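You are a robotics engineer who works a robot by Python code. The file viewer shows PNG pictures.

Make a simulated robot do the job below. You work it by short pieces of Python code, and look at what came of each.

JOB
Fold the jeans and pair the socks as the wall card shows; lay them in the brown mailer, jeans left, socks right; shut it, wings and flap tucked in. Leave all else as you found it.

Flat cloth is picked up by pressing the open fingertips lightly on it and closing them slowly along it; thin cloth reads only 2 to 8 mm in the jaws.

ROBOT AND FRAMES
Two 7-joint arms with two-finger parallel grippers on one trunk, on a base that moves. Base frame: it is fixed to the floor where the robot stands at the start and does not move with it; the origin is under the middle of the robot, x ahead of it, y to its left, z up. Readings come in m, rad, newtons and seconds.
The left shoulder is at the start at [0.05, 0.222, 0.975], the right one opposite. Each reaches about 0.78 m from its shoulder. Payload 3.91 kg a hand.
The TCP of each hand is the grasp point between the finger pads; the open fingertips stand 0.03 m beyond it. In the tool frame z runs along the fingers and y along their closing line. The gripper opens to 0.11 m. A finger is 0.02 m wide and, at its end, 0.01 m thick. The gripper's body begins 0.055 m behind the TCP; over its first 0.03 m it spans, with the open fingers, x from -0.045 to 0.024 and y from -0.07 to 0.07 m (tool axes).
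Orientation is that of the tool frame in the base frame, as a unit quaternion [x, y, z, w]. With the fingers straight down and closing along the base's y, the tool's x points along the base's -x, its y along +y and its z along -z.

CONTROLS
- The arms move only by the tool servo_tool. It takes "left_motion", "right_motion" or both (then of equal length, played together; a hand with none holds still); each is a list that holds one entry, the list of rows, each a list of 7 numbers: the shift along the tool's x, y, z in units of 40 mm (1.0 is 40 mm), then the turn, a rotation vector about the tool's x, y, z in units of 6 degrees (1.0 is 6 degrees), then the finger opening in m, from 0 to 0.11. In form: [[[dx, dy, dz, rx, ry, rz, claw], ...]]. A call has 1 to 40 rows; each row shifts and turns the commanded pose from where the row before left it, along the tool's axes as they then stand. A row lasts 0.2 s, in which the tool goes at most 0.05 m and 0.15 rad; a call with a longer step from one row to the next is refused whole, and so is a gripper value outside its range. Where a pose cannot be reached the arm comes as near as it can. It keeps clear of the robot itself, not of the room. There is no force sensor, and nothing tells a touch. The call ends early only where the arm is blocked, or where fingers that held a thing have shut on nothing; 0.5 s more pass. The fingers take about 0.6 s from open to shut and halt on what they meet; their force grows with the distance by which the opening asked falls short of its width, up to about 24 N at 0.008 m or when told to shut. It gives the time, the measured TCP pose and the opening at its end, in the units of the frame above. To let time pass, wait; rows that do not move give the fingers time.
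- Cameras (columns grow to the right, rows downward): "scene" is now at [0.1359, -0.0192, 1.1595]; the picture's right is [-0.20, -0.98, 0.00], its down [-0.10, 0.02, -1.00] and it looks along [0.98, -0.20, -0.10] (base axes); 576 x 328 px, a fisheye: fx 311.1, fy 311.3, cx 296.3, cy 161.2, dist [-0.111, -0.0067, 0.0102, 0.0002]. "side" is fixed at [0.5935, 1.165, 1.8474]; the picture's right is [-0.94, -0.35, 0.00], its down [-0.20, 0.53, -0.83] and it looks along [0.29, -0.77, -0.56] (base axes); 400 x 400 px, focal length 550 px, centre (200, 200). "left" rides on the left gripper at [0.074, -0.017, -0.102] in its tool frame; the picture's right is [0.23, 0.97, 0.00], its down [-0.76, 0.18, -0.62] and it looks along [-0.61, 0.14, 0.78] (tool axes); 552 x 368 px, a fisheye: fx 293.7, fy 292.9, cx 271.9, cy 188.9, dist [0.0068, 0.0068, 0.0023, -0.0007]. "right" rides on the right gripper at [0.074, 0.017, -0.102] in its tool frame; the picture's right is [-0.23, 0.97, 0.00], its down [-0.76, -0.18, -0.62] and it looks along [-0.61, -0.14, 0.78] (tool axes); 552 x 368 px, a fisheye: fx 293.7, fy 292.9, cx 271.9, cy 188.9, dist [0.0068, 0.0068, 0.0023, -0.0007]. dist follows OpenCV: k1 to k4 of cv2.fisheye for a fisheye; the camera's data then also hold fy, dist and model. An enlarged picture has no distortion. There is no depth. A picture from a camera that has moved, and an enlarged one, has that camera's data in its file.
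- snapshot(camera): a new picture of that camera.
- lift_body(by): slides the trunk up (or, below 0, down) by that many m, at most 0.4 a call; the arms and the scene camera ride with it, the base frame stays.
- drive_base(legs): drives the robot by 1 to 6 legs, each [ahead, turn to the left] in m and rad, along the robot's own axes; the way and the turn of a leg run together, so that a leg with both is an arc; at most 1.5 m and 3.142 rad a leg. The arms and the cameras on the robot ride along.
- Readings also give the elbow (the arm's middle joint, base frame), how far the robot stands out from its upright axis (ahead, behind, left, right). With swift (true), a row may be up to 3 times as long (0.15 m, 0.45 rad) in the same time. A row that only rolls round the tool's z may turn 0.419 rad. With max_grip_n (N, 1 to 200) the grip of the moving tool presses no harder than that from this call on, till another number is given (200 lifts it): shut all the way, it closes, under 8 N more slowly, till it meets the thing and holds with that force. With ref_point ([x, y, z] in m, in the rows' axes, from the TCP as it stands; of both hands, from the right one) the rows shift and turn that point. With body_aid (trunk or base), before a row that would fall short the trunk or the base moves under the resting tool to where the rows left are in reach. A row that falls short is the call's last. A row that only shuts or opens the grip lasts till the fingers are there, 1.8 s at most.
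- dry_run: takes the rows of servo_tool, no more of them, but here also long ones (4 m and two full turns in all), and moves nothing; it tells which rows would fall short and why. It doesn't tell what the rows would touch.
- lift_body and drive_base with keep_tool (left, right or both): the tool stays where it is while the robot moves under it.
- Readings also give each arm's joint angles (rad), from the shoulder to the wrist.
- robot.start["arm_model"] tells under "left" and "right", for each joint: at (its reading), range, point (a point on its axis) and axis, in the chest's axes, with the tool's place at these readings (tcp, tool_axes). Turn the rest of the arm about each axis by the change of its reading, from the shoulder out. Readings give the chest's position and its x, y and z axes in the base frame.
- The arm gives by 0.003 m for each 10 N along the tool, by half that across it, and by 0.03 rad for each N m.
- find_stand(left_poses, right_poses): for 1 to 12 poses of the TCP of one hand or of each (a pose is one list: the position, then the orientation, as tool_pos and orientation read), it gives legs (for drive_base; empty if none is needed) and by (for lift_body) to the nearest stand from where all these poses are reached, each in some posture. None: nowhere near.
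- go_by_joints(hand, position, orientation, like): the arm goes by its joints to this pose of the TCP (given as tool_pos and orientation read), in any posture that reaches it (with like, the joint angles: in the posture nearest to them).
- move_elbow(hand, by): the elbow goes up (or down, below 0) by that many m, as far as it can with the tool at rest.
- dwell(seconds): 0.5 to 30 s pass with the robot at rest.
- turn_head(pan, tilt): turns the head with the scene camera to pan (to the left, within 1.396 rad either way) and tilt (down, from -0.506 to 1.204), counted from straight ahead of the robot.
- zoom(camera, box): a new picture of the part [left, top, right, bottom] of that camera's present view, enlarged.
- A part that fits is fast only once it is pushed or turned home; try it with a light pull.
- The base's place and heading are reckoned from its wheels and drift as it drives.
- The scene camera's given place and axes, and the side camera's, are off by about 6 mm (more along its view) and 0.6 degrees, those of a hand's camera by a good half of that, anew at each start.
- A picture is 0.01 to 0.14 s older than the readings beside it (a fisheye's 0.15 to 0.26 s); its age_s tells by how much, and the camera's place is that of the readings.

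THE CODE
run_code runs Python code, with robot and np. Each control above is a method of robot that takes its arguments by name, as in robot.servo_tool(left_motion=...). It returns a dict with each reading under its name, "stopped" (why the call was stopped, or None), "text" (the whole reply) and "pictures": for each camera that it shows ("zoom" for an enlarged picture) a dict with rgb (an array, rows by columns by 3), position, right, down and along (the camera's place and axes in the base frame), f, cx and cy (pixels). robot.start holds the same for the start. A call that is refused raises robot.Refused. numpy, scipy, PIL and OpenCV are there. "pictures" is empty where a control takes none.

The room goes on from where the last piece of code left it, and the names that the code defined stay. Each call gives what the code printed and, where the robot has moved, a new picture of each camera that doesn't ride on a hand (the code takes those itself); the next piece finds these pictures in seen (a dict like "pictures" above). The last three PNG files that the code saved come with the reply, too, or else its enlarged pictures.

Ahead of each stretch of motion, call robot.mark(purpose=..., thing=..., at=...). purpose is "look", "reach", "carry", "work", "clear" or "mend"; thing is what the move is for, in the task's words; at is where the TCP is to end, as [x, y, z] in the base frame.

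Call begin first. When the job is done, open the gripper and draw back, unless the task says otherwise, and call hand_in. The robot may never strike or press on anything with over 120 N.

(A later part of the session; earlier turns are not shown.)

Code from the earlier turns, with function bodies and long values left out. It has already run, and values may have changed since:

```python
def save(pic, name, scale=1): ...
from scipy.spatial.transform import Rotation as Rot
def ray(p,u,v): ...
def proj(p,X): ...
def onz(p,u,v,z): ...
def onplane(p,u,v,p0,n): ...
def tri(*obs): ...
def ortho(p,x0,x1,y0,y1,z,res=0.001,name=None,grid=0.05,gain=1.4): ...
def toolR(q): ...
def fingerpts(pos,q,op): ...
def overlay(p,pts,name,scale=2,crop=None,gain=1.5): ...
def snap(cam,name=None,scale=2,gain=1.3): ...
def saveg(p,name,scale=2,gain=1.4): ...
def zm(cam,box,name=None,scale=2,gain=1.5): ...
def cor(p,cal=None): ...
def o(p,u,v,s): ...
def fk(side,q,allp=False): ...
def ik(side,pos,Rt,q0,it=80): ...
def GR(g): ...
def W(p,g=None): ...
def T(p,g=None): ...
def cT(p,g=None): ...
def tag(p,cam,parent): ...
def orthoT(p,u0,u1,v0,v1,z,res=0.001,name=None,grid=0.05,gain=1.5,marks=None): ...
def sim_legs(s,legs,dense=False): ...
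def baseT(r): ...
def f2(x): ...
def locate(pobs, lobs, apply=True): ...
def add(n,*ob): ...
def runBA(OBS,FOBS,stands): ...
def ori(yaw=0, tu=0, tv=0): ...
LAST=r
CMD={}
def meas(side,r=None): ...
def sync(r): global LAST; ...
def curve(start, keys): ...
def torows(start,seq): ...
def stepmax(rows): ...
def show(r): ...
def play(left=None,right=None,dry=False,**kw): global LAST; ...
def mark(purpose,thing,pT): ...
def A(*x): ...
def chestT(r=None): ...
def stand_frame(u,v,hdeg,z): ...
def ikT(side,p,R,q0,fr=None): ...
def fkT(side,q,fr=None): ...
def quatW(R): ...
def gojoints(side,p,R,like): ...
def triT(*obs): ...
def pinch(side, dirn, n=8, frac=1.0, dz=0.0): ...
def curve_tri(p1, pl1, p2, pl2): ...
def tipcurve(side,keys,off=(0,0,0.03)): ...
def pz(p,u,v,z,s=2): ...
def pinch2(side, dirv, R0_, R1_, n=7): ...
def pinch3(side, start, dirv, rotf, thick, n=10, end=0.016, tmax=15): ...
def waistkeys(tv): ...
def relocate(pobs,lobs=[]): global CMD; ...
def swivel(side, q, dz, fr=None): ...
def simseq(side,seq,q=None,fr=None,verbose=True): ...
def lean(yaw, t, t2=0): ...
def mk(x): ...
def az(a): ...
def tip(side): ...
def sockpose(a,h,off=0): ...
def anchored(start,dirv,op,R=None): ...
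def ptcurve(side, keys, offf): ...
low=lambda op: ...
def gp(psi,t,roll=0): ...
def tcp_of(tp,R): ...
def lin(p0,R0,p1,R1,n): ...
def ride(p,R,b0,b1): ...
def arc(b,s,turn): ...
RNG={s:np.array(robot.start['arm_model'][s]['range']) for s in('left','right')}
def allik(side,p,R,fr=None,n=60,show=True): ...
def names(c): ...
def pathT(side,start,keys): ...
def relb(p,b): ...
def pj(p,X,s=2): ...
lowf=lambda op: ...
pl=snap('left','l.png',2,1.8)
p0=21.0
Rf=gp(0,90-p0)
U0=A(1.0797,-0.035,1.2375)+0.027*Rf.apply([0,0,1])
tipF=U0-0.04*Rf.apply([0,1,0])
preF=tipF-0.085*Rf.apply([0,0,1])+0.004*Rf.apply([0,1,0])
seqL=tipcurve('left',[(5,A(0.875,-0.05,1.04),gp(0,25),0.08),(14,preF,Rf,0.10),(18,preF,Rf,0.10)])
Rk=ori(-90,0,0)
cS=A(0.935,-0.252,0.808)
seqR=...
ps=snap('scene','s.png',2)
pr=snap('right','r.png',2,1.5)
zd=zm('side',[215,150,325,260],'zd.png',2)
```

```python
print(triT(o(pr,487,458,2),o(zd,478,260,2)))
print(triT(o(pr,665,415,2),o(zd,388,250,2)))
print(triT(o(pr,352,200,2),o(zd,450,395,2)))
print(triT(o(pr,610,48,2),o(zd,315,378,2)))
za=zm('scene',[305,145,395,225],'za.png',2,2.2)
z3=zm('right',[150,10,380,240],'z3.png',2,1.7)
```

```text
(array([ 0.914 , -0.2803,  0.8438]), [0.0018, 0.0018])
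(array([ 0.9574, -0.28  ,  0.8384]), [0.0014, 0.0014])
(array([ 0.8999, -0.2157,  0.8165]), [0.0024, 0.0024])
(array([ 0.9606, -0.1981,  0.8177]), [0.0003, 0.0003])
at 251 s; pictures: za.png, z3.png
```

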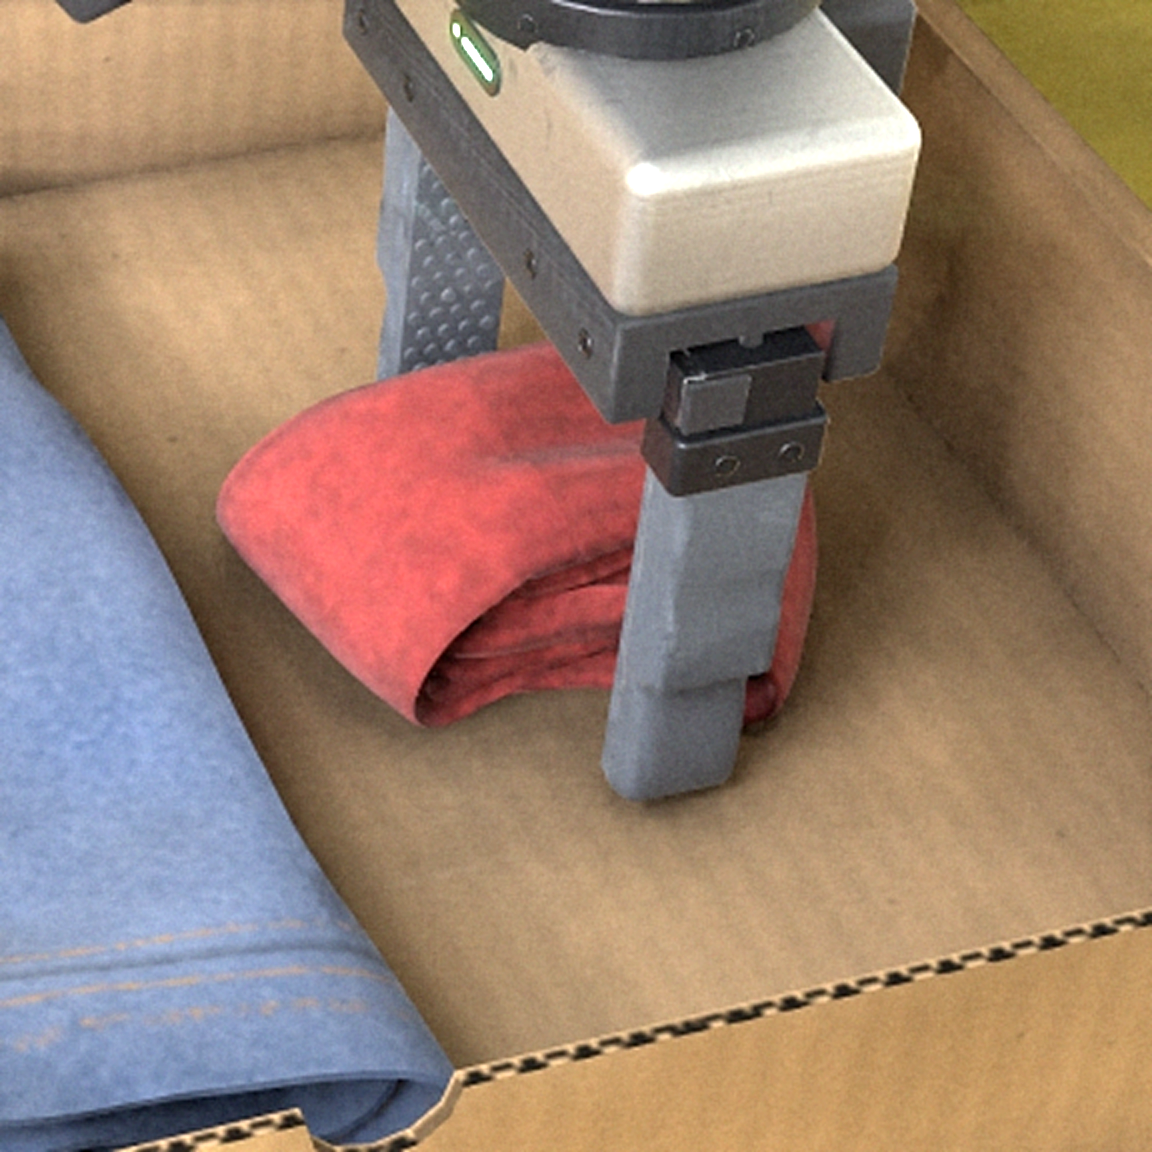

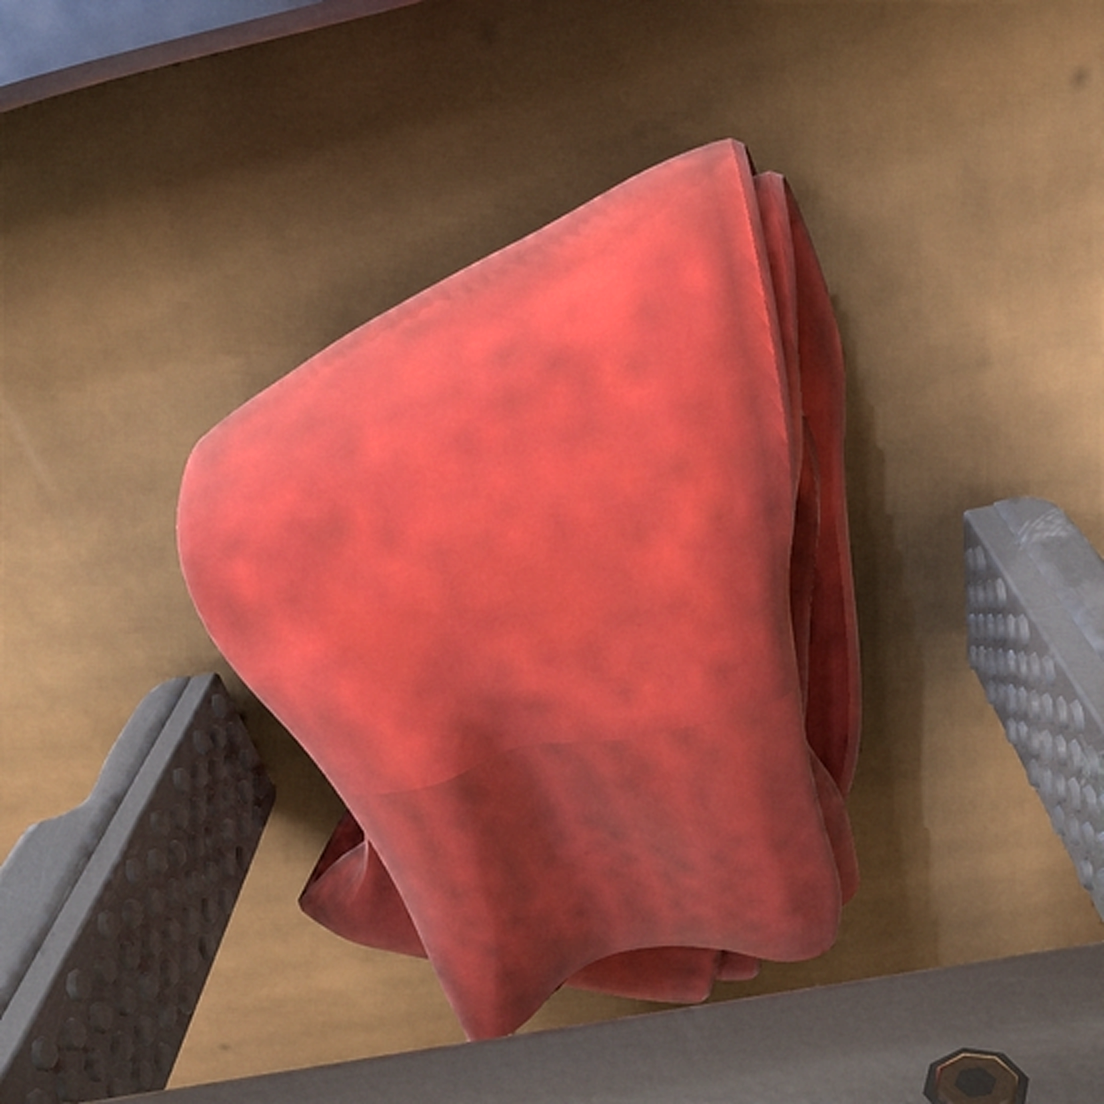

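```python
from PIL import Image, ImageDraw
def overlay(p,lines,name,scale=2,gain=1.6):
    im=Image.fromarray(np.clip(p['rgb'].astype(float)*gain,0,255).astype('uint8')); im=im.resize((im.width*scale,im.height*scale),Image.LANCZOS)
    d=ImageDraw.Draw(im)
    for L in lines:
        L=np.array(L,float); pts=np.concatenate([np.linspace(L[i],L[i+1],8) for i in range(len(L)-1)])
        for x_,y_ in proj(cT(p),pts)*scale:
            if np.isfinite(x_) and abs(x_)<5000 and abs(y_)<5000: d.ellipse([x_-1.5,y_-1.5,x_+1.5,y_+1.5],fill=(0,255,255))
    im.save(name)
pl=snap('left','l.png',2,1.6)
uL=1.0765
lines=[[(uL,0.0,1.2375),(uL,-0.3,1.2375)],[(uL,0.033,1.1717),(uL,-0.338,1.1717)],[(uL,0.033,1.17),(uL,0.033,0.9)],[(uL,0.033,1.1635),(uL,0.0975,1.1413),(uL,0.0975,1.0)],[(uL,-0.338,1.1635),(uL,-0.402,1.1413),(uL,-0.402,1.0)],[(uL,-0.338,1.17),(uL,-0.338,0.9)]]
overlay(pl,lines,'l.png')
pd=snap('side',None); zd=zm('side',[175,50,275,150],'zd.png',2); overlay(zd,lines,'zd.png',2,1.5)
overlay(ps,lines,'s.png')
```

```text
at 251 s; pictures: l.png, zd.png, s.png
```

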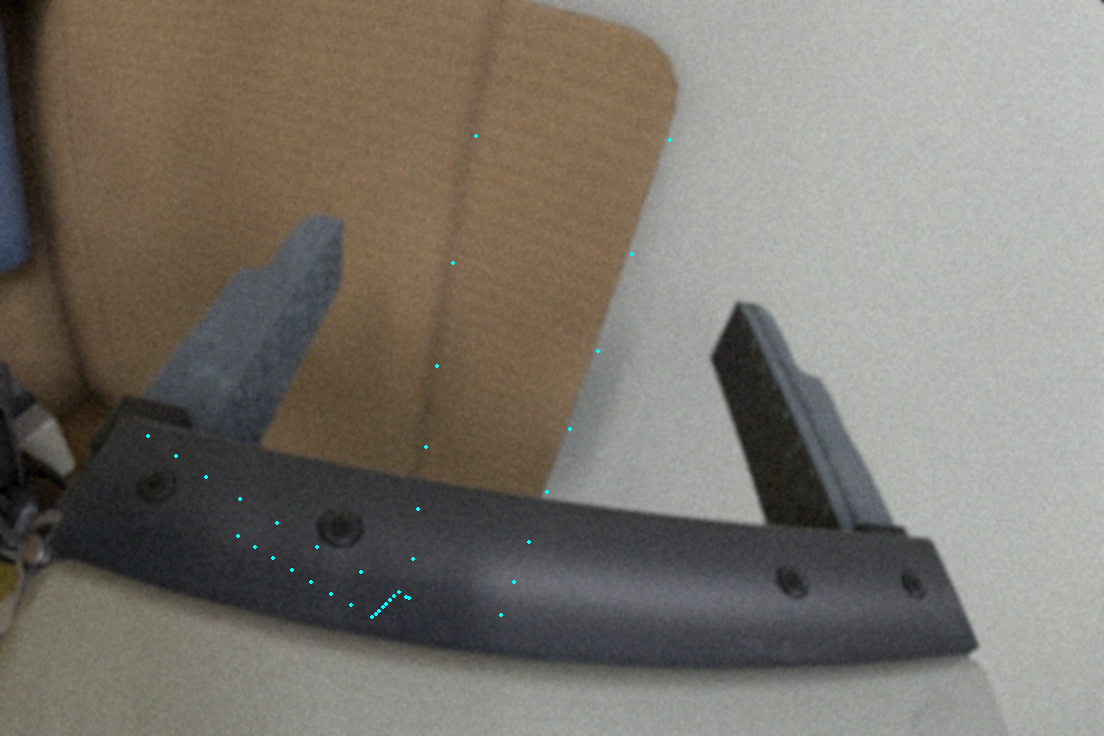

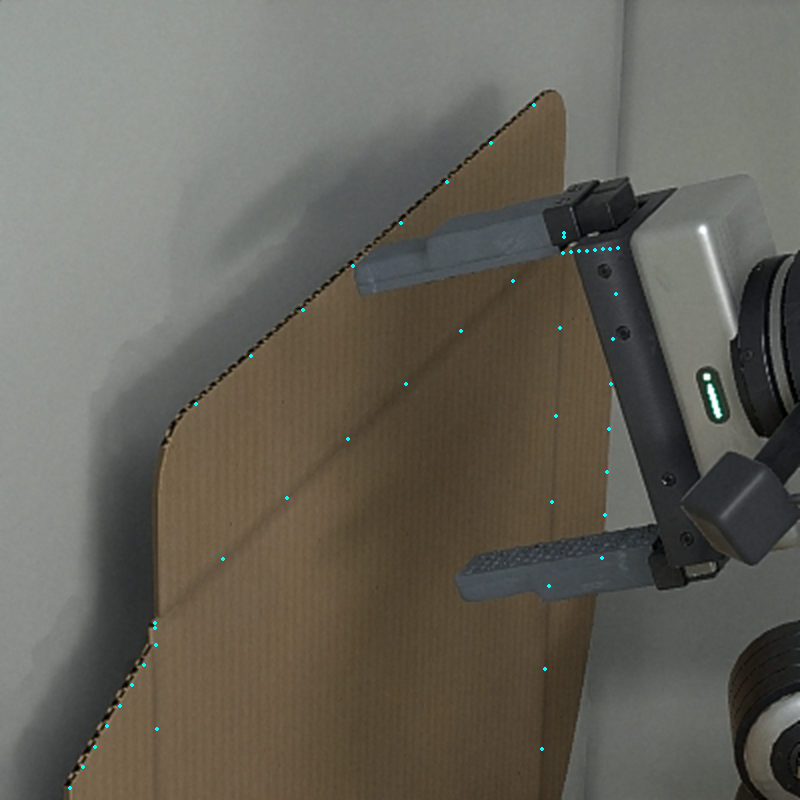

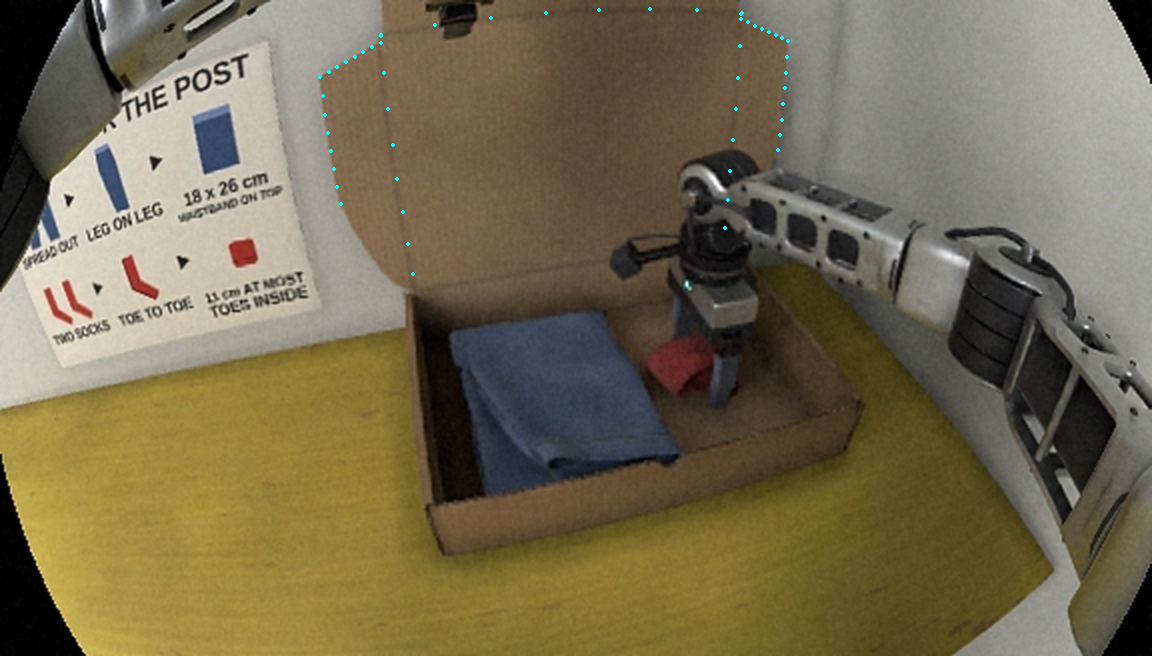

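```python
rad=np.radians
def flap_pose(dl,p,op=0.08,a=0.027,pre=0.0,vf=-0.035):
    d=rad(dl); E=A(1.078,vf,1.170)+0.066*A(-np.sin(d),0,np.cos(d))+0.0015*A(np.cos(d),0,np.sin(d))
    R_=gp(0,90-p); return (E-R_.apply([0,op/2+pre,0.03-a]),R_,op)
HG=A(1.078,0,0.8765); VC={1:0.033,-1:-0.338}
def lidf(phi): f_=rad(phi); return A(-np.sin(f_),0,np.cos(f_)),A(-np.cos(f_),0,-np.sin(f_))
def wing_pose(sg,al,psi,op=0.08,a=0.027,pre=0.0,phi=0,gam=85,s=0.228,camup=True,dv=0):
    es,en=lidf(phi); vv=A(0,sg,0); al_,ps_,g_=rad(al),rad(psi),rad(gam)
    E=HG+s*es+A(0,VC[sg]+dv,0)+0.0645*(np.cos(al_)*vv+np.sin(al_)*en)+0.0015*(np.sin(al_)*vv-np.cos(al_)*en)
    zh=-np.cos(ps_)*en-np.sin(ps_)*vv; yo=np.cos(ps_)*vv-np.sin(ps_)*en
    z=np.sin(g_)*zh-np.cos(g_)*es; x=np.cos(g_)*zh+np.sin(g_)*es
    if not camup: x=-x
    R_=Rot.from_matrix(np.c_[x,np.cross(z,x),z])
    tp=E+a*zh-(op/2+pre)*yo
    return (tp-0.03*z,R_,op)
def wing_seq(sg,camup):
    s_=[wing_pose(sg,al,psi,camup=camup) for al,psi in [(0,20),(10,12),(25,0),(45,-10),(65,-6),(90,0)]]
    s_+=[wing_pose(sg,90,0,op=0.003,camup=camup)]
    s_+=[wing_pose(sg,90,0,op=0.003,phi=f_,gam=85-f_,camup=camup) for f_ in (10,20,30,40,50)]
    return s_
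def dense(start,ps_,n=5):
    out=[];a_=start
    for b_ in ps_:
        k=max(n,int((a_[1].inv()*b_[1]).magnitude()/0.12)+1); out+=lin(a_[0],a_[1],b_[0],b_[1],k); a_=b_
    return out
qF=simseq('left',dense(CMD['left'],[flap_pose(0,21),flap_pose(45,-11),flap_pose(112,-24),flap_pose(75,0)]))
for cu in (True,False):
    print('camup',cu)
    for sg,side,q_,st in [(1,'left',qF,flap_pose(75,0)),(-1,'right',None,CMD['right'])]:
        w0=wing_pose(sg,0,20,a=-0.06,camup=cu)
        pre_=[(st[0]+A(0,0,0.1),st[1],0)] if sg<0 else []
        q1=simseq(side,dense(st,pre_+[w0]),q_)
        simseq(side,dense(w0,wing_seq(sg,cu)),q1)
```

```text
left max err 0.0002 elbow vmin 0.160 elbow z 1.12..1.23 end elbow [0.7   0.226 1.172] 
   qmin [ 1.58 -0.21 -1.96  0.61 -0.37 -1.25 -0.54] qmax [ 1.92  0.01 -1.5   1.24  0.77 -1.01  0.53]
camup True
left max err 0.0000 elbow vmin 0.239 elbow z 1.18..1.27 end elbow [0.643 0.344 1.272] 
   qmin [ 1.77  0.06 -2.41  1.3  -0.05 -1.18 -0.77] qmax [ 2.18  0.4  -1.78  1.75  0.18 -0.73  0.04]
left max err 0.0001 elbow vmin 0.189 elbow z 1.24..1.29 end elbow [0.668 0.19  1.256] 
   qmin [ 2.02 -0.13 -2.46  1.22 -0.05 -1.59 -1.01] qmax [ 2.23  0.36 -2.37  2.02  0.72 -0.51 -0.54]
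right max err 0.0000 elbow vmin -0.475 elbow z 1.07..1.10 end elbow [ 0.521 -0.475  1.067] 
   qmin [ 1.    0.57 -1.39  0.99 -1.76  0.38 -1.16] qmax [ 1.48  1.19 -0.78  1.41 -1.15  1.67 -0.65]
right max err 0.0138 elbow vmin -0.466 elbow z 0.90..1.08 end elbow [ 0.403 -0.397  0.895] 
   qmin [-0.11  0.61 -1.09  1.04 -2.83  0.26 -0.75] qmax [ 1.29  1.13  0.2   2.18 -1.19  0.82  0.95]
camup False
left max err 0.0000 elbow vmin 0.240 elbow z 1.06..1.17 end elbow [0.653 0.392 1.056] 
   qmin [ 1.28  0.06 -1.7   1.3   0.18 -1.2   0.18] qmax [ 1.73  0.59 -1.18  1.75  0.18 -0.8   1.12]
left max err 0.0001 elbow vmin 0.243 elbow z 0.97..1.07 end elbow [0.65  0.318 0.97 ] 
   qmin [ 1.    0.07 -1.42  1.22 -0.43 -1.61  1.05] qmax [ 1.36  0.55 -1.18  2.02  0.22 -0.59  1.39]
right max err 0.0071 elbow vmin -0.484 elbow z 1.07..1.19 end elbow [ 0.524 -0.47   1.195] 
   qmin [ 1.34  0.57 -2.54  0.99 -2.33 -0.31 -2.97] qmax [ 2.25  1.28 -1.36  1.71 -1.57  1.67 -1.14]
right max err 0.0137 elbow vmin -0.461 elbow z 0.90..1.20 end elbow [ 0.403 -0.397  0.895] 
   qmin [-0.11  0.61 -2.5   1.04 -2.83 -0.4  -2.8 ] qmax [ 2.19  1.08  0.2   2.18 -1.85  0.82 -2.14]
at 251 s; pictures: none, as the robot has not moved
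```

```python
def track(side,seq,q,fr=None):
    Q=[];E=[];er=[];Wr=[]
    for p_,R_,_ in seq:
        q,e=ikT(side,p_,R_,q,fr); P_=fkT(side,q,fr)[2]; Q.append(q);E.append(P_[3]);er.append(e);Wr.append(P_[5])
    return np.array(Q),np.array(E),np.array(er),np.array(Wr)
def clear(E):
    tab=np.hypot(np.maximum(0.517-E[:,0],0),np.maximum(E[:,2]-0.80,0))-0.075
    return (E[:,1]+0.52-0.075).min(), tab.min()
b=baseT(LAST); B2=A(b[0],b[1],np.degrees(b[2]))
for zt in (1.125,1.225):
  fr=stand_frame(*B2,zt)
  for cu in (True,False):
    w0=wing_pose(-1,0,8,op=0.11,a=-0.05,pre=-0.012,camup=cu)
    sols=allik('right',w0[0],w0[1],fr,n=50,show=False); kept=[]
    for m,q in sols:
        if q[5]<0 or q[1]>1.5 or m<0.1 or any(np.abs(q-k).max()<0.22 for k in kept): continue
        kept.append(q)
        Q,E,er,Wr=track('right',dense(w0,wing_seq(-1,cu),3),q,fr)
        mm=np.minimum(Q-RNG['right'][:,0],RNG['right'][:,1]-Q).min()
        print(zt,cu,q.round(2),'el0',E[0].round(2),'elN',E[-1].round(2),'wall,table',np.round(clear(E),3),'err %.3f m %.2f'%(er.max(),mm))
```

```text
1.125 True [ 0.73  0.86 -0.26  1.56 -2.25  0.61  0.07] el0 [ 0.57 -0.42  1.  ] elN [ 0.4  -0.39  0.89] wall,table [0.016 0.064] err 0.014 m 0.03
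1.125 True [ 0.96  1.11 -0.74  1.56 -2.31  0.39  0.45] el0 [ 0.55 -0.46  1.07] elN [ 0.4  -0.39  0.89] wall,table [-0.014  0.064] err 0.014 m 0.03
1.125 True [ 0.72  0.42  0.23  1.56 -2.39  0.95 -0.37] el0 [ 0.61 -0.33  0.95] elN [ 0.4  -0.39  0.89] wall,table [0.016 0.064] err 0.014 m 0.03
1.125 True [ 1.23  1.19 -1.12  1.56 -2.47  0.29  0.76] el0 [ 0.55 -0.47  1.11] elN [ 0.4  -0.39  0.89] wall,table [-0.022  0.064] err 0.014 m 0.03
1.125 True [ 0.82  0.16  0.49  1.56 -2.54  1.13 -0.63] el0 [ 0.64 -0.27  0.95] elN [ 0.4  -0.39  0.89] wall,table [0.016 0.064] err 0.014 m 0.03
1.125 True [ 2.14  1.12 -2.36  1.56  2.67  0.24  2.33] el0 [ 0.55 -0.46  1.16] elN [ 0.45 -0.5   1.13] wall,table [-0.055  0.223] err 0.029 m 0.03
1.125 True [ 1.51  1.21 -1.49  1.56 -2.69  0.24  1.1 ] el0 [ 0.55 -0.47  1.14] elN [ 0.4  -0.39  0.89] wall,table [-0.022  0.064] err 0.014 m 0.03
1.125 True [ 2.19 -0.02  2.43  1.56  2.55  1.14 -2.25] el0 [ 0.67 -0.23  1.27] elN [ 0.67 -0.19  1.26] wall,table [0.187 0.356] err 0.014 m 0.03
1.125 False [ 1.27  1.19 -1.17  1.56 -2.49  0.28 -2.34] el0 [ 0.55 -0.47  1.12] elN [ 0.4  -0.39  0.89] wall,table [-0.022  0.064] err 0.014 m 0.03
1.125 False [ 0.73  0.38  0.26  1.56 -2.41  0.98  2.73] el0 [ 0.62 -0.33  0.95] elN [ 0.44 -0.27  0.84] wall,table [ 0.118 -0.02 ] err 0.022 m 0.03
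1.125 False [ 2.1  -0.11  2.3   1.56  2.63  1.21  1.01] el0 [ 0.68 -0.2   1.25] elN [ 0.67 -0.19  1.26] wall,table [0.203 0.343] err 0.014 m 0.03
1.125 False [ 2.13  1.12 -2.34  1.56  2.69  0.24 -0.85] el0 [ 0.55 -0.46  1.16] elN [ 0.45 -0.5   1.13] wall,table [-0.055  0.225] err 0.029 m 0.03
1.125 False [ 0.82  1.   -0.48  1.56 -2.26  0.49 -2.89] el0 [ 0.55 -0.46  1.08] elN [ 0.4  -0.39  0.89] wall,table [-0.016  0.064] err 0.014 m 0.03
1.225 True [ 0.49  0.64 -0.04  1.5  -2.2   0.52 -0.28] el0 [ 0.56 -0.39  1.04] elN [ 0.45 -0.15  0.93] wall,table [0.055 0.07 ] err 0.008 m 0.03
1.225 True [ 0.54  0.3   0.33  1.5  -2.29  0.8  -0.64] el0 [ 0.59 -0.31  1.01] elN [ 0.45 -0.15  0.93] wall,table [0.128 0.07 ] err 0.008 m 0.03
1.225 True [ 1.54  1.16 -1.86  1.5   2.31  0.31  2.46] el0 [ 0.56 -0.46  1.19] elN [ 0.52 -0.48  1.22] wall,table [-0.037  0.289] err 0.031 m 0.03
1.225 True [ 1.36  1.17 -1.62  1.5   2.41  0.26  2.27] el0 [ 0.55 -0.46  1.17] elN [ 0.52 -0.48  1.22] wall,table [-0.037  0.23 ] err 0.008 m 0.03
1.225 True [ 1.11  1.16 -1.29  1.5   2.66  0.2   1.91] el0 [ 0.55 -0.46  1.16] elN [ 0.52 -0.48  1.22] wall,table [-0.037  0.259] err 0.008 m 0.03
1.225 False [ 1.52  1.16 -1.83  1.5   2.32  0.3  -0.71] el0 [ 0.56 -0.46  1.19] elN [ 0.38 -0.36  0.97] wall,table [-0.016  0.124] err 0.000 m 0.51
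1.225 False [ 0.68  1.02 -0.62  1.5  -2.57  0.21 -2.57] el0 [ 0.55 -0.46  1.14] elN [ 0.38 -0.35  0.96] wall,table [-0.01   0.111] err 0.023 m 0.03
1.225 False [ 1.13  1.16 -1.32  1.5   2.63  0.2  -1.2 ] el0 [ 0.55 -0.46  1.16] elN [ 0.52 -0.48  1.22] wall,table [-0.037  0.256] err 0.008 m 0.03
1.225 False [ 0.94 -0.2   1.04  1.5  -2.67  1.22  1.89] el0 [ 0.66 -0.18  1.07] elN [ 0.45 -0.15  0.93] wall,table [0.211 0.07 ] err 0.008 m 0.03
1.225 False [ 0.59  0.94 -0.45  1.5  -2.37  0.27 -2.89] el0 [ 0.55 -0.45  1.13] elN [ 0.38 -0.35  0.96] wall,table [-0.008  0.111] err 0.023 m 0.03
at 251 s; pictures: none, as the robot has not moved
```

```python
for zt in (1.125,1.2):
  fr=stand_frame(*B2,zt)
  for cu in (True,False):
    w0=wing_pose(-1,0,8,op=0.11,a=-0.05,pre=-0.012,camup=cu)
    sols=allik('right',w0[0],w0[1],fr,n=70,show=False); kept=[]
    for m,q in sols:
        if q[5]>0 or q[1]>0.9 or abs(q[2])>1.2 or m<0.1 or any(np.abs(q-k).max()<0.15 for k in kept): continue
        kept.append(q)
        Q,E,er,Wr=track('right',dense(w0,wing_seq(-1,cu),3),q,fr)
        mm=np.minimum(Q-RNG['right'][:,0],RNG['right'][:,1]-Q).min()
        print(zt,cu,q.round(2),'el0',E[0].round(2),'elN',E[-1].round(2),'wall,table',np.round(clear(E),3),'err %.3f m %.2f'%(er.max(),mm))
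```

```text
1.125 True [ 0.8   0.19  0.45  1.56  0.63 -1.11  2.55] el0 [ 0.64 -0.28  0.95] elN [ 0.48 -0.2   0.84] wall,table [ 0.149 -0.03 ] err 0.000 m 0.18
1.125 True [ 1.03 -0.11  0.84  1.56  0.37 -1.3   2.18] el0 [ 0.68 -0.2   1.  ] elN [ 0.54 -0.11  0.88] wall,table [0.203 0.003] err 0.000 m 0.03
1.125 True [ 1.15 -0.2   1.02  1.56  0.26 -1.35  2.03] el0 [ 0.69 -0.18  1.02] elN [ 0.54 -0.11  0.88] wall,table [0.219 0.003] err 0.000 m 0.03
1.125 False [ 0.94 -0.01  0.7   1.56  0.47 -1.24 -0.83] el0 [ 0.66 -0.23  0.98] elN [ 0.53 -0.13  0.87] wall,table [ 0.185 -0.009] err 0.000 m 0.08
1.125 False [ 1.04 -0.12  0.85  1.56  0.36 -1.3  -0.97] el0 [ 0.68 -0.2   1.  ] elN [ 0.54 -0.11  0.88] wall,table [0.203 0.003] err 0.000 m 0.03
1.2 True [ 0.62  0.23  0.41  1.53  0.77 -0.92  2.48] el0 [ 0.6  -0.29  0.99] elN [ 0.42 -0.22  0.9 ] wall,table [0.14  0.042] err 0.000 m 0.24
1.2 True [ 0.56  0.41  0.22  1.53  0.85 -0.78  2.66] el0 [ 0.58 -0.33  1.  ] elN [ 0.4  -0.28  0.91] wall,table [0.108 0.051] err 0.000 m 0.03
1.2 True [ 0.92 -0.16  0.94  1.53  0.47 -1.22  2.01] el0 [ 0.66 -0.19  1.04] elN [ 0.5  -0.11  0.93] wall,table [0.207 0.059] err 0.000 m 0.03
1.2 True [ 0.53  0.62  0.    1.53  0.9  -0.6   2.88] el0 [ 0.56 -0.38  1.02] elN [ 0.4  -0.28  0.91] wall,table [0.061 0.051] err 0.000 m 0.03
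1.2 False [ 0.53  0.63 -0.01  1.53  0.9  -0.6  -0.25] el0 [ 0.56 -0.39  1.02] elN [ 0.38 -0.34  0.93] wall,table [0.059 0.079] err 0.000 m 0.48
1.2 False [ 0.55  0.46  0.17  1.53  0.87 -0.74 -0.44] el0 [ 0.58 -0.35  1.  ] elN [ 0.39 -0.3   0.92] wall,table [0.098 0.058] err 0.000 m 0.48
1.2 False [ 0.62  0.24  0.4   1.53  0.77 -0.91 -0.66] el0 [ 0.6  -0.29  0.99] elN [ 0.42 -0.23  0.9 ] wall,table [0.138 0.043] err 0.000 m 0.39
1.2 False [ 0.74  0.02  0.65  1.53  0.64 -1.08 -0.89] el0 [ 0.63 -0.24  1.01] elN [ 0.47 -0.14  0.92] wall,table [0.175 0.048] err 0.000 m 0.14
1.2 False [ 0.98 -0.19  1.02  1.53  0.43 -1.25 -1.19] el0 [ 0.66 -0.18  1.05] elN [ 0.5  -0.11  0.93] wall,table [0.213 0.059] err 0.000 m 0.03
at 251 s; pictures: none, as the robot has not moved
```

```python
fr=stand_frame(*B2,1.2)
qR=np.array(LAST['right_joint angles'])
def trace(side,qa,qb,fr=None,n=9):
    for k in np.linspace(0,1,n):
        p_,R_,P_=fkT(side,qa+(qb-qa)*k,fr)
        f1=p_+R_.apply([0,0.06,0.03]); f2=p_+R_.apply([0,-0.06,0.03])
        print('  ',f1.round(3),f2.round(3),'cam',(p_+R_.apply([0.085,0.017,-0.102])).round(2),'wr',P_[5].round(2),'el',P_[3].round(2))
for a_,ps2 in [(-0.05,8),(-0.10,4)]:
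    w0=wing_pose(-1,0,ps2,op=0.11,a=a_,pre=-0.012,camup=False)
    qt,e=ikT('right',w0[0],w0[1],np.array([0.55,0.40,0.22,1.53,0.87,-0.74,-0.44]),fr); print(qt.round(2),e)
    trace('right',qR,qt,fr)
```

```text
[ 0.55  0.43  0.2   1.53  0.86 -0.76 -0.46] 7.915259249654581e-07
   [ 0.994 -0.254  0.884] [ 0.874 -0.254  0.884] cam [ 0.95 -0.17  1.02] wr [ 0.93 -0.25  1.1 ] el [ 0.66 -0.35  1.14]
   [ 1.019 -0.128  0.931] [ 0.901 -0.109  0.922] cam [ 0.96 -0.12  1.08] wr [ 0.93 -0.24  1.11] el [ 0.66 -0.34  1.12]
   [ 1.043 -0.066  1.024] [ 0.932 -0.021  1.032] cam [ 0.98 -0.13  1.16] wr [ 0.92 -0.23  1.11] el [ 0.65 -0.34  1.09]
   [ 1.069 -0.076  1.116] [ 0.972 -0.024  1.164] cam [ 0.99 -0.19  1.2 ] wr [ 0.91 -0.24  1.12] el [ 0.64 -0.34  1.07]
   [ 1.089 -0.138  1.172] [ 1.013 -0.109  1.26 ] cam [ 1.   -0.27  1.2 ] wr [ 0.9  -0.26  1.13] el [ 0.63 -0.34  1.05]
   [ 1.097 -0.215  1.178] [ 1.046 -0.232  1.286] cam [ 0.99 -0.34  1.16] wr [ 0.88 -0.28  1.13] el [ 0.62 -0.33  1.03]
   [ 1.088 -0.273  1.152] [ 1.062 -0.344  1.245] cam [ 0.97 -0.37  1.1 ] wr [ 0.86 -0.32  1.13] el [ 0.6  -0.33  1.02]
   [ 1.061 -0.302  1.119] [ 1.057 -0.41   1.172] cam [ 0.93 -0.38  1.05] wr [ 0.84 -0.36  1.13] el [ 0.58 -0.33  1.  ]
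   [ 1.016 -0.307  1.105] [ 1.032 -0.426  1.105] cam [ 0.88 -0.37  1.03] wr [ 0.81 -0.4   1.12] el [ 0.56 -0.33  0.98]
[ 0.4   0.4   0.27  1.78  0.71 -0.81 -0.3 ] 0.0001068438079289586
   [ 0.994 -0.254  0.884] [ 0.874 -0.254  0.884] cam [ 0.95 -0.17  1.02] wr [ 0.93 -0.25  1.1 ] el [ 0.66 -0.35  1.14]
   [ 1.013 -0.118  0.926] [ 0.894 -0.1    0.917] cam [ 0.96 -0.11  1.08] wr [ 0.92 -0.23  1.1 ] el [ 0.66 -0.34  1.11]
   [ 1.029 -0.047  1.017] [ 0.917 -0.005  1.028] cam [ 0.97 -0.12  1.15] wr [ 0.91 -0.22  1.11] el [ 0.65 -0.34  1.08]
   [ 1.047 -0.051  1.11 ] [ 0.949 -0.004  1.161] cam [ 0.98 -0.17  1.19] wr [ 0.89 -0.22  1.12] el [ 0.64 -0.34  1.06]
   [ 1.062 -0.11   1.169] [ 0.986 -0.087  1.259] cam [ 0.98 -0.25  1.19] wr [ 0.88 -0.24  1.12] el [ 0.62 -0.33  1.04]
   [ 1.067 -0.187  1.181] [ 1.015 -0.212  1.286] cam [ 0.97 -0.31  1.15] wr [ 0.86 -0.26  1.13] el [ 0.6  -0.33  1.01]
   [ 1.054 -0.252  1.159] [ 1.026 -0.327  1.248] cam [ 0.94 -0.35  1.1 ] wr [ 0.83 -0.3   1.13] el [ 0.58 -0.33  0.99]
   [ 1.023 -0.291  1.127] [ 1.015 -0.401  1.175] cam [ 0.9  -0.36  1.05] wr [ 0.8  -0.34  1.13] el [ 0.56 -0.33  0.97]
   [ 0.973 -0.307  1.105] [ 0.981 -0.426  1.104] cam [ 0.84 -0.36  1.03] wr [ 0.76 -0.38  1.12] el [ 0.53 -0.33  0.96]
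at 251 s; pictures: none, as the robot has not moved
```

```python
st=(CMD['right'][0]+A(0,0,0.075),CMD['right'][1],0.092)
w0=wing_pose(-1,0,5,op=0.11,a=-0.075,pre=-0.012,camup=False)
qt,e=ikT('right',w0[0],w0[1],np.array([0.5,0.40,0.22,1.6,0.8,-0.76,-0.4]),fr); print(qt.round(2),e,w0[0])
res=[]
for tp in [(0.93,-0.22,1.0),(0.96,-0.22,1.02),(0.96,-0.27,1.0),(0.92,-0.18,1.02),(0.97,-0.18,1.03),(0.93,-0.25,0.96)]:
  for azm in (0,20):
    for t_ in (45,65):
      for roll in (0,-40,40):
        s1=pathT('right',st,[(10,A(*tp),gp(azm,t_,roll),0.11)])
        Q,E,er,Wr=track('right',s1,qR,fr)
        if er.max()>0.002: continue
        pts=[];cen=[];EE=list(E)
        for k in np.linspace(0,1,13):
            p_,R_,P_=fkT('right',Q[-1]+(qt-Q[-1])*k,fr); EE.append(P_[3]); cen.append(p_)
            pts+=[p_+R_.apply([0,y_,0.03]) for y_ in(-0.065,0.065)]+[p_+R_.apply([0.09,0.017,-0.1])]
        pts=np.array(pts); cen=np.array(cen); L=np.linalg.norm(np.diff(cen,axis=0),axis=1).sum()
        res.append((tp,azm,t_,roll,pts[:,0].max(),pts[:,1].max(),pts[:,1].min(),pts[:,2].min(),clear(np.array(EE))[0],L,Q[-1].round(2)))
for x_ in sorted([r_ for r_ in res if r_[4]<1.052 and r_[8]>0.0],key=lambda r_:r_[9])[:14]: print(x_[:4],np.round(x_[4:10],3),x_[10])
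```

```text
[ 0.47  0.4   0.24  1.66  0.74 -0.79 -0.36] 2.3718794431893557e-06 [ 0.9713 -0.3688  1.1071]
((0.97, -0.18, 1.03), 20, 65, 40) [ 1.03  -0.044 -0.437  0.985  0.004  0.596] [ 1.    0.97 -1.1   1.84 -2.56  0.66 -0.1 ]
((0.97, -0.18, 1.03), 20, 65, 0) [ 1.034 -0.038 -0.431  0.971  0.001  0.619] [ 1.11  0.99 -1.24  1.84 -2.58  0.63 -0.71]
((0.96, -0.22, 1.02), 20, 45, 40) [ 1.034 -0.042 -0.431  0.985  0.004  0.672] [ 1.23  0.98 -1.19  1.71 -2.04  0.95 -0.45]
((0.96, -0.22, 1.02), 20, 45, 0) [ 1.038 -0.04  -0.431  0.974  0.002  0.681] [ 1.28  0.99 -1.27  1.71 -2.03  0.92 -1.13]
((0.96, -0.22, 1.02), 20, 45, -40) [ 1.041 -0.035 -0.431  0.985  0.     0.693] [ 1.35  1.   -1.36  1.71 -2.01  0.89 -1.8 ]
((0.97, -0.18, 1.03), 20, 45, 40) [ 1.036 -0.009 -0.431  0.995  0.025  0.697] [ 1.27  0.87 -1.21  1.69 -2.1   1.01 -0.37]
((0.97, -0.18, 1.03), 20, 45, 0) [ 1.04  -0.01  -0.431  0.984  0.023  0.707] [ 1.33  0.88 -1.28  1.69 -2.08  0.98 -1.04]
((0.97, -0.18, 1.03), 20, 45, -40) [ 1.043 -0.005 -0.431  0.995  0.021  0.719] [ 1.39  0.89 -1.37  1.69 -2.06  0.94 -1.71]
((0.92, -0.18, 1.02), 20, 45, 40) [ 1.024 -0.008 -0.431  0.985  0.002  0.734] [ 1.22  0.99 -1.21  1.92 -2.17  1.03 -0.23]
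((0.92, -0.18, 1.02), 20, 45, 0) [ 1.026 -0.006 -0.431  0.974  0.     0.745] [ 1.28  1.   -1.29  1.92 -2.16  1.   -0.91]
((0.96, -0.22, 1.02), 0, 45, 40) [ 1.029 -0.001 -0.431  0.985  0.021  0.767] [ 1.28  0.89 -1.27  1.78 -2.35  1.18  0.08]
((0.96, -0.22, 1.02), 0, 45, 0) [ 1.032  0.008 -0.431  0.974  0.019  0.782] [ 1.35  0.9  -1.36  1.78 -2.33  1.15 -0.58]
((0.93, -0.22, 1.0), 0, 45, 40) [ 1.024 -0.001 -0.431  0.965  0.008  0.783] [ 1.22  0.96 -1.28  1.91 -2.42  1.18  0.16]
((0.97, -0.18, 1.03), 0, 45, 40) [ 1.031  0.031 -0.431  0.995  0.042  0.788] [ 1.33  0.77 -1.29  1.74 -2.37  1.24  0.13]
at 251 s; pictures: none, as the robot has not moved
```

```python
print((gp(5,85,90).inv()*w0[1]).magnitude(),(gp(5,85,-90).inv()*w0[1]).magnitude())
res=[]
for tp in [(1.02,-0.22,1.08),(1.02,-0.18,1.08),(1.0,-0.18,1.08),(1.02,-0.22,1.04),(1.02,-0.26,1.06),(1.0,-0.22,1.06)]:
  for azm in (15,25):
    for t_ in (65,75,85):
      for roll in (45,90):
        s1=pathT('right',st,[(12,A(*tp),gp(azm,t_,roll),0.11)])
        Q,E,er,Wr=track('right',s1,qR,fr)
        if er.max()>0.002: continue
        pts=[];cen=[];EE=list(E)
        for k in np.linspace(0,1,13):
            p_,R_,P_=fkT('right',Q[-1]+(qt-Q[-1])*k,fr); EE.append(P_[3]); cen.append(p_)
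            pts+=[p_+R_.apply([0,y_,0.03]) for y_ in(-0.065,0.065)]+[p_+R_.apply([0.09,0.017,-0.1])]
        pts=np.array(pts); cen=np.array(cen); L=np.linalg.norm(np.diff(cen,axis=0),axis=1).sum()
        res.append((tp,azm,t_,roll,pts[:,0].max(),pts[:,1].max(),pts[:,1].min(),pts[:,2].max(),clear(np.array(EE))[0],L,Q[-1].round(2)))
for x_ in sorted([r_ for r_ in res if r_[4]<1.07],key=lambda r_:r_[9])[:24]: print(x_[:4],np.round(x_[4:10],3),x_[10])
```

```text
3.141592653589793 2.881267630361166e-16
((1.02, -0.26, 1.06), 25, 85, 90) [ 1.058 -0.197 -0.437  1.255 -0.001  0.27 ] [ 0.83  0.98 -0.9   1.5  -1.39  0.1  -0.57]
((1.02, -0.26, 1.06), 25, 85, 45) [ 1.053 -0.199 -0.437  1.253 -0.007  0.274] [ 0.82  0.97 -0.88  1.5  -1.44  0.1  -1.32]
((1.02, -0.22, 1.04), 25, 85, 90) [ 1.051 -0.16  -0.453  1.257  0.008  0.331] [ 0.68  0.83 -0.71  1.53 -2.06  0.17 -0.07]
((1.02, -0.22, 1.04), 25, 85, 45) [ 1.048 -0.159 -0.447  1.263  0.002  0.348] [ 0.75  0.87 -0.83  1.52 -2.23  0.12 -0.61]
((1.0, -0.22, 1.06), 25, 85, 90) [ 1.033 -0.157 -0.459  1.282 -0.005  0.365] [ 0.63  0.88 -0.65  1.65 -2.25  0.23  0.14]
((1.02, -0.22, 1.08), 25, 85, 90) [ 1.048 -0.154 -0.453  1.294  0.003  0.367] [ 0.77  0.87 -0.74  1.58 -2.17  0.24  0.11]
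((1.02, -0.26, 1.06), 15, 85, 90) [ 1.039 -0.184 -0.472  1.283 -0.006  0.375] [ 0.58  0.8  -0.52  1.61 -2.63  0.33  0.42]
((1.02, -0.22, 1.08), 25, 85, 45) [ 1.044 -0.149 -0.446  1.298 -0.001  0.378] [ 0.83  0.91 -0.84  1.58 -2.27  0.2  -0.52]
((1.02, -0.26, 1.06), 25, 75, 90) [ 1.055 -0.174 -0.44   1.304 -0.002  0.381] [ 0.95  1.   -0.96  1.52 -1.81  0.32 -0.09]
((1.0, -0.22, 1.06), 25, 85, 45) [ 1.033 -0.153 -0.453  1.288 -0.007  0.382] [ 0.7   0.93 -0.76  1.65 -2.41  0.18 -0.42]
((1.02, -0.26, 1.06), 25, 75, 45) [ 1.056 -0.164 -0.437  1.302 -0.005  0.384] [ 0.99  1.01 -1.01  1.52 -1.8   0.29 -0.86]
((1.02, -0.22, 1.04), 15, 85, 90) [ 1.038 -0.147 -0.47   1.271  0.003  0.389] [ 0.54  0.67 -0.49  1.63 -2.81  0.37  0.48]
((1.02, -0.22, 1.04), 15, 85, 45) [ 1.036 -0.145 -0.465  1.27   0.004  0.392] [ 0.55  0.68 -0.51  1.62 -2.83  0.36 -0.27]
((1.02, -0.26, 1.06), 15, 85, 45) [ 1.037 -0.17  -0.466  1.291 -0.007  0.397] [ 0.66  0.88 -0.67  1.61 -2.82  0.29 -0.07]
((1.02, -0.18, 1.08), 25, 85, 90) [ 1.047 -0.115 -0.454  1.3    0.011  0.404] [ 0.73  0.76 -0.68  1.62 -2.43  0.33  0.28]
((1.0, -0.22, 1.06), 15, 85, 45) [ 1.021 -0.139 -0.466  1.288 -0.005  0.41 ] [ 0.51  0.73 -0.48  1.75 -2.83  0.44 -0.24]
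((1.0, -0.22, 1.06), 15, 85, 90) [ 1.022 -0.143 -0.47   1.291 -0.006  0.41 ] [ 0.51  0.73 -0.48  1.75 -2.83  0.44  0.55]
((1.02, -0.22, 1.04), 25, 75, 90) [ 1.051 -0.14  -0.443  1.299  0.008  0.412] [ 0.87  0.9  -0.9   1.55 -2.14  0.34  0.17]
((1.0, -0.18, 1.08), 25, 85, 90) [ 1.03  -0.114 -0.457  1.306  0.002  0.417] [ 0.67  0.79 -0.64  1.72 -2.51  0.36  0.37]
((1.02, -0.22, 1.08), 15, 85, 90) [ 1.037 -0.14  -0.466  1.305 -0.     0.418] [ 0.65  0.75 -0.57  1.68 -2.8   0.44  0.59]
((1.02, -0.18, 1.08), 25, 85, 45) [ 1.043 -0.11  -0.447  1.306  0.008  0.418] [ 0.8   0.81 -0.8   1.62 -2.55  0.29 -0.31]
((1.02, -0.22, 1.04), 25, 75, 45) [ 1.053 -0.128 -0.44   1.299  0.006  0.421] [ 0.93  0.93 -0.99  1.55 -2.17  0.3  -0.54]
((1.02, -0.22, 1.08), 15, 85, 45) [ 1.036 -0.131 -0.461  1.305  0.     0.423] [ 0.67  0.77 -0.61  1.68 -2.83  0.44 -0.14]
((1.02, -0.18, 1.08), 15, 85, 45) [ 1.036 -0.103 -0.459  1.296  0.011  0.423] [ 0.59  0.54 -0.44  1.7  -2.83  0.56 -0.38]
at 251 s; pictures: none, as the robot has not moved
```

```python
mark('clear','socks',(0.935,-0.252,0.92))
r=robot.lift_body(by=0.08,keep_tool='left'); keepL=CMD['left']; sync(r); print(r['stopped'], LAST['chest position'], meas('left')[0]-keepL[0], meas('right')[0], LAST['left_joint angles'])
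pr=snap('right','r.png',2,1.5)
sched=[(0,21,0.003),(5,17.5,0.003),(11,12.5,0.003),(18,7,0.003),(26,1,0.003),(35,-5,0.003),(45,-10.5,0.003)]
for dl,p_,pre_ in sched:
    c_=flap_pose(dl,p_,pre=pre_); print(dl,'lower tip inner/outer u',(c_[0]+c_[1].apply([0,-0.04,0.03])).round(4),(c_[0]+c_[1].apply([0,-0.05,0.03]))[0].round(4),'upper outer',(c_[0]+c_[1].apply([0,0.05,0.03])).round(4))
```

```text
None [0.4037, -0.0241, 1.2037] [-0.0002  0.0003 -0.    ] [ 0.9354 -0.2515  0.9175] [1.827, 0.028, -1.588, 1.26, 0.654, -1.286, -0.194]
0 lower tip inner/outer u [ 1.075  -0.035   1.1488] 1.0714 upper outer [ 1.1072 -0.035   1.2329]
5 lower tip inner/outer u [ 1.0745 -0.035   1.1486] 1.0715 upper outer [ 1.1016 -0.035   1.2344]
11 lower tip inner/outer u [ 1.0753 -0.035   1.1482] 1.0731 upper outer [ 1.0948 -0.035   1.2361]
18 lower tip inner/outer u [ 1.0757 -0.035   1.1476] 1.0745 upper outer [ 1.0867 -0.035   1.2369]
26 lower tip inner/outer u [ 1.076  -0.035   1.1465] 1.0758 upper outer [ 1.0775 -0.035   1.2365]
35 lower tip inner/outer u [ 1.0755 -0.035   1.1446] 1.0764 upper outer [ 1.0677 -0.035   1.2343]
45 lower tip inner/outer u [ 1.0741 -0.035   1.141 ] 1.0759 upper outer [ 1.0577 -0.035   1.2295]
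at 253 s; pictures: scene, side, r.png
```

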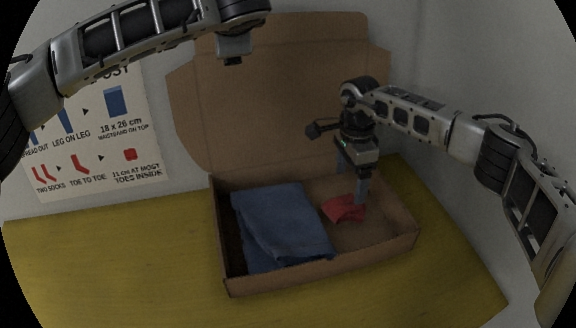

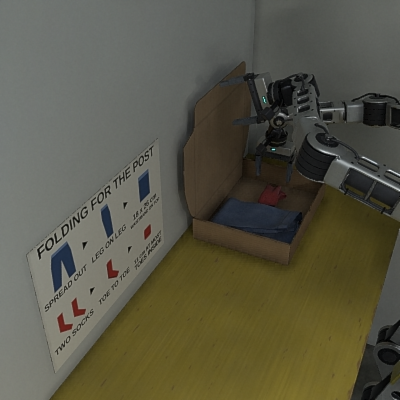

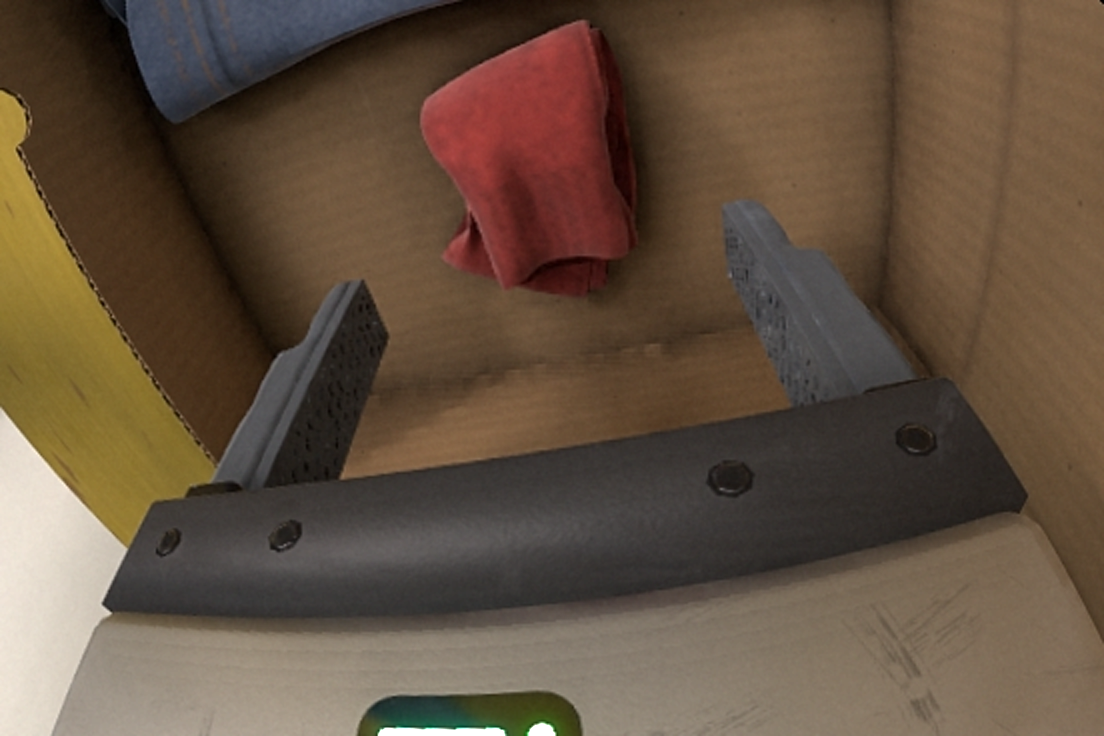

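```python
c1=flap_pose(0,21,op=0.09,a=0.018,pre=-0.008); c0=CMD['left']
seqL=[(c0[0]+(c1[0]-c0[0])*k,c1[1],0.10+(0.09-0.10)*k) for k in (0.2,0.55,0.85,1.0)]
seqL+=[flap_pose(0,21,op=0.085,a=0.025,pre=-0.003),flap_pose(0,21,pre=0.002)]+[flap_pose(dl,p_,pre=pre_) for dl,p_,pre_ in sched]
simseq('left',seqL)
mark('work','flap',tuple(flap_pose(112,-24)[0]))
r=play(seqL,None)
pl=snap('left','l.png',2,1.6); zd=zm('side',[175,50,275,150],'zd.png',2); ps=snap('scene','s.png',2)
```

```text
left max err 0.0001 elbow vmin 0.183 elbow z 1.21..1.27 end elbow [0.702 0.203 1.207] 
   qmin [ 1.6  -0.13 -1.87  0.8  -0.14 -1.24 -0.33] qmax [ 1.81  0.01 -1.6   1.19  0.65 -1.    0.36]
t 256.3 stopped: None chest z 1.2027
left pos [ 1.036  -0.0353  1.1852] err mm [-1.3 -0.3 10.3] rot err [-0.4 -0.7 -0. ] open 0.081 q [1.607, -0.063, -1.852, 1.051, -0.147, -1.154, 0.349] elbow [0.701 0.204 1.208]
right pos [ 0.9342 -0.2518  0.9189] err mm [-1.2 -0.3  1.4] rot err [-0.1 -0.1 -0.2] open 0.0914 q [1.316, 0.56, -1.403, 0.963, -1.768, 1.471, -1.175] elbow [ 0.664 -0.345  1.14 ]
at 256 s; pictures: scene, side, l.png, zd.png, s.png
```

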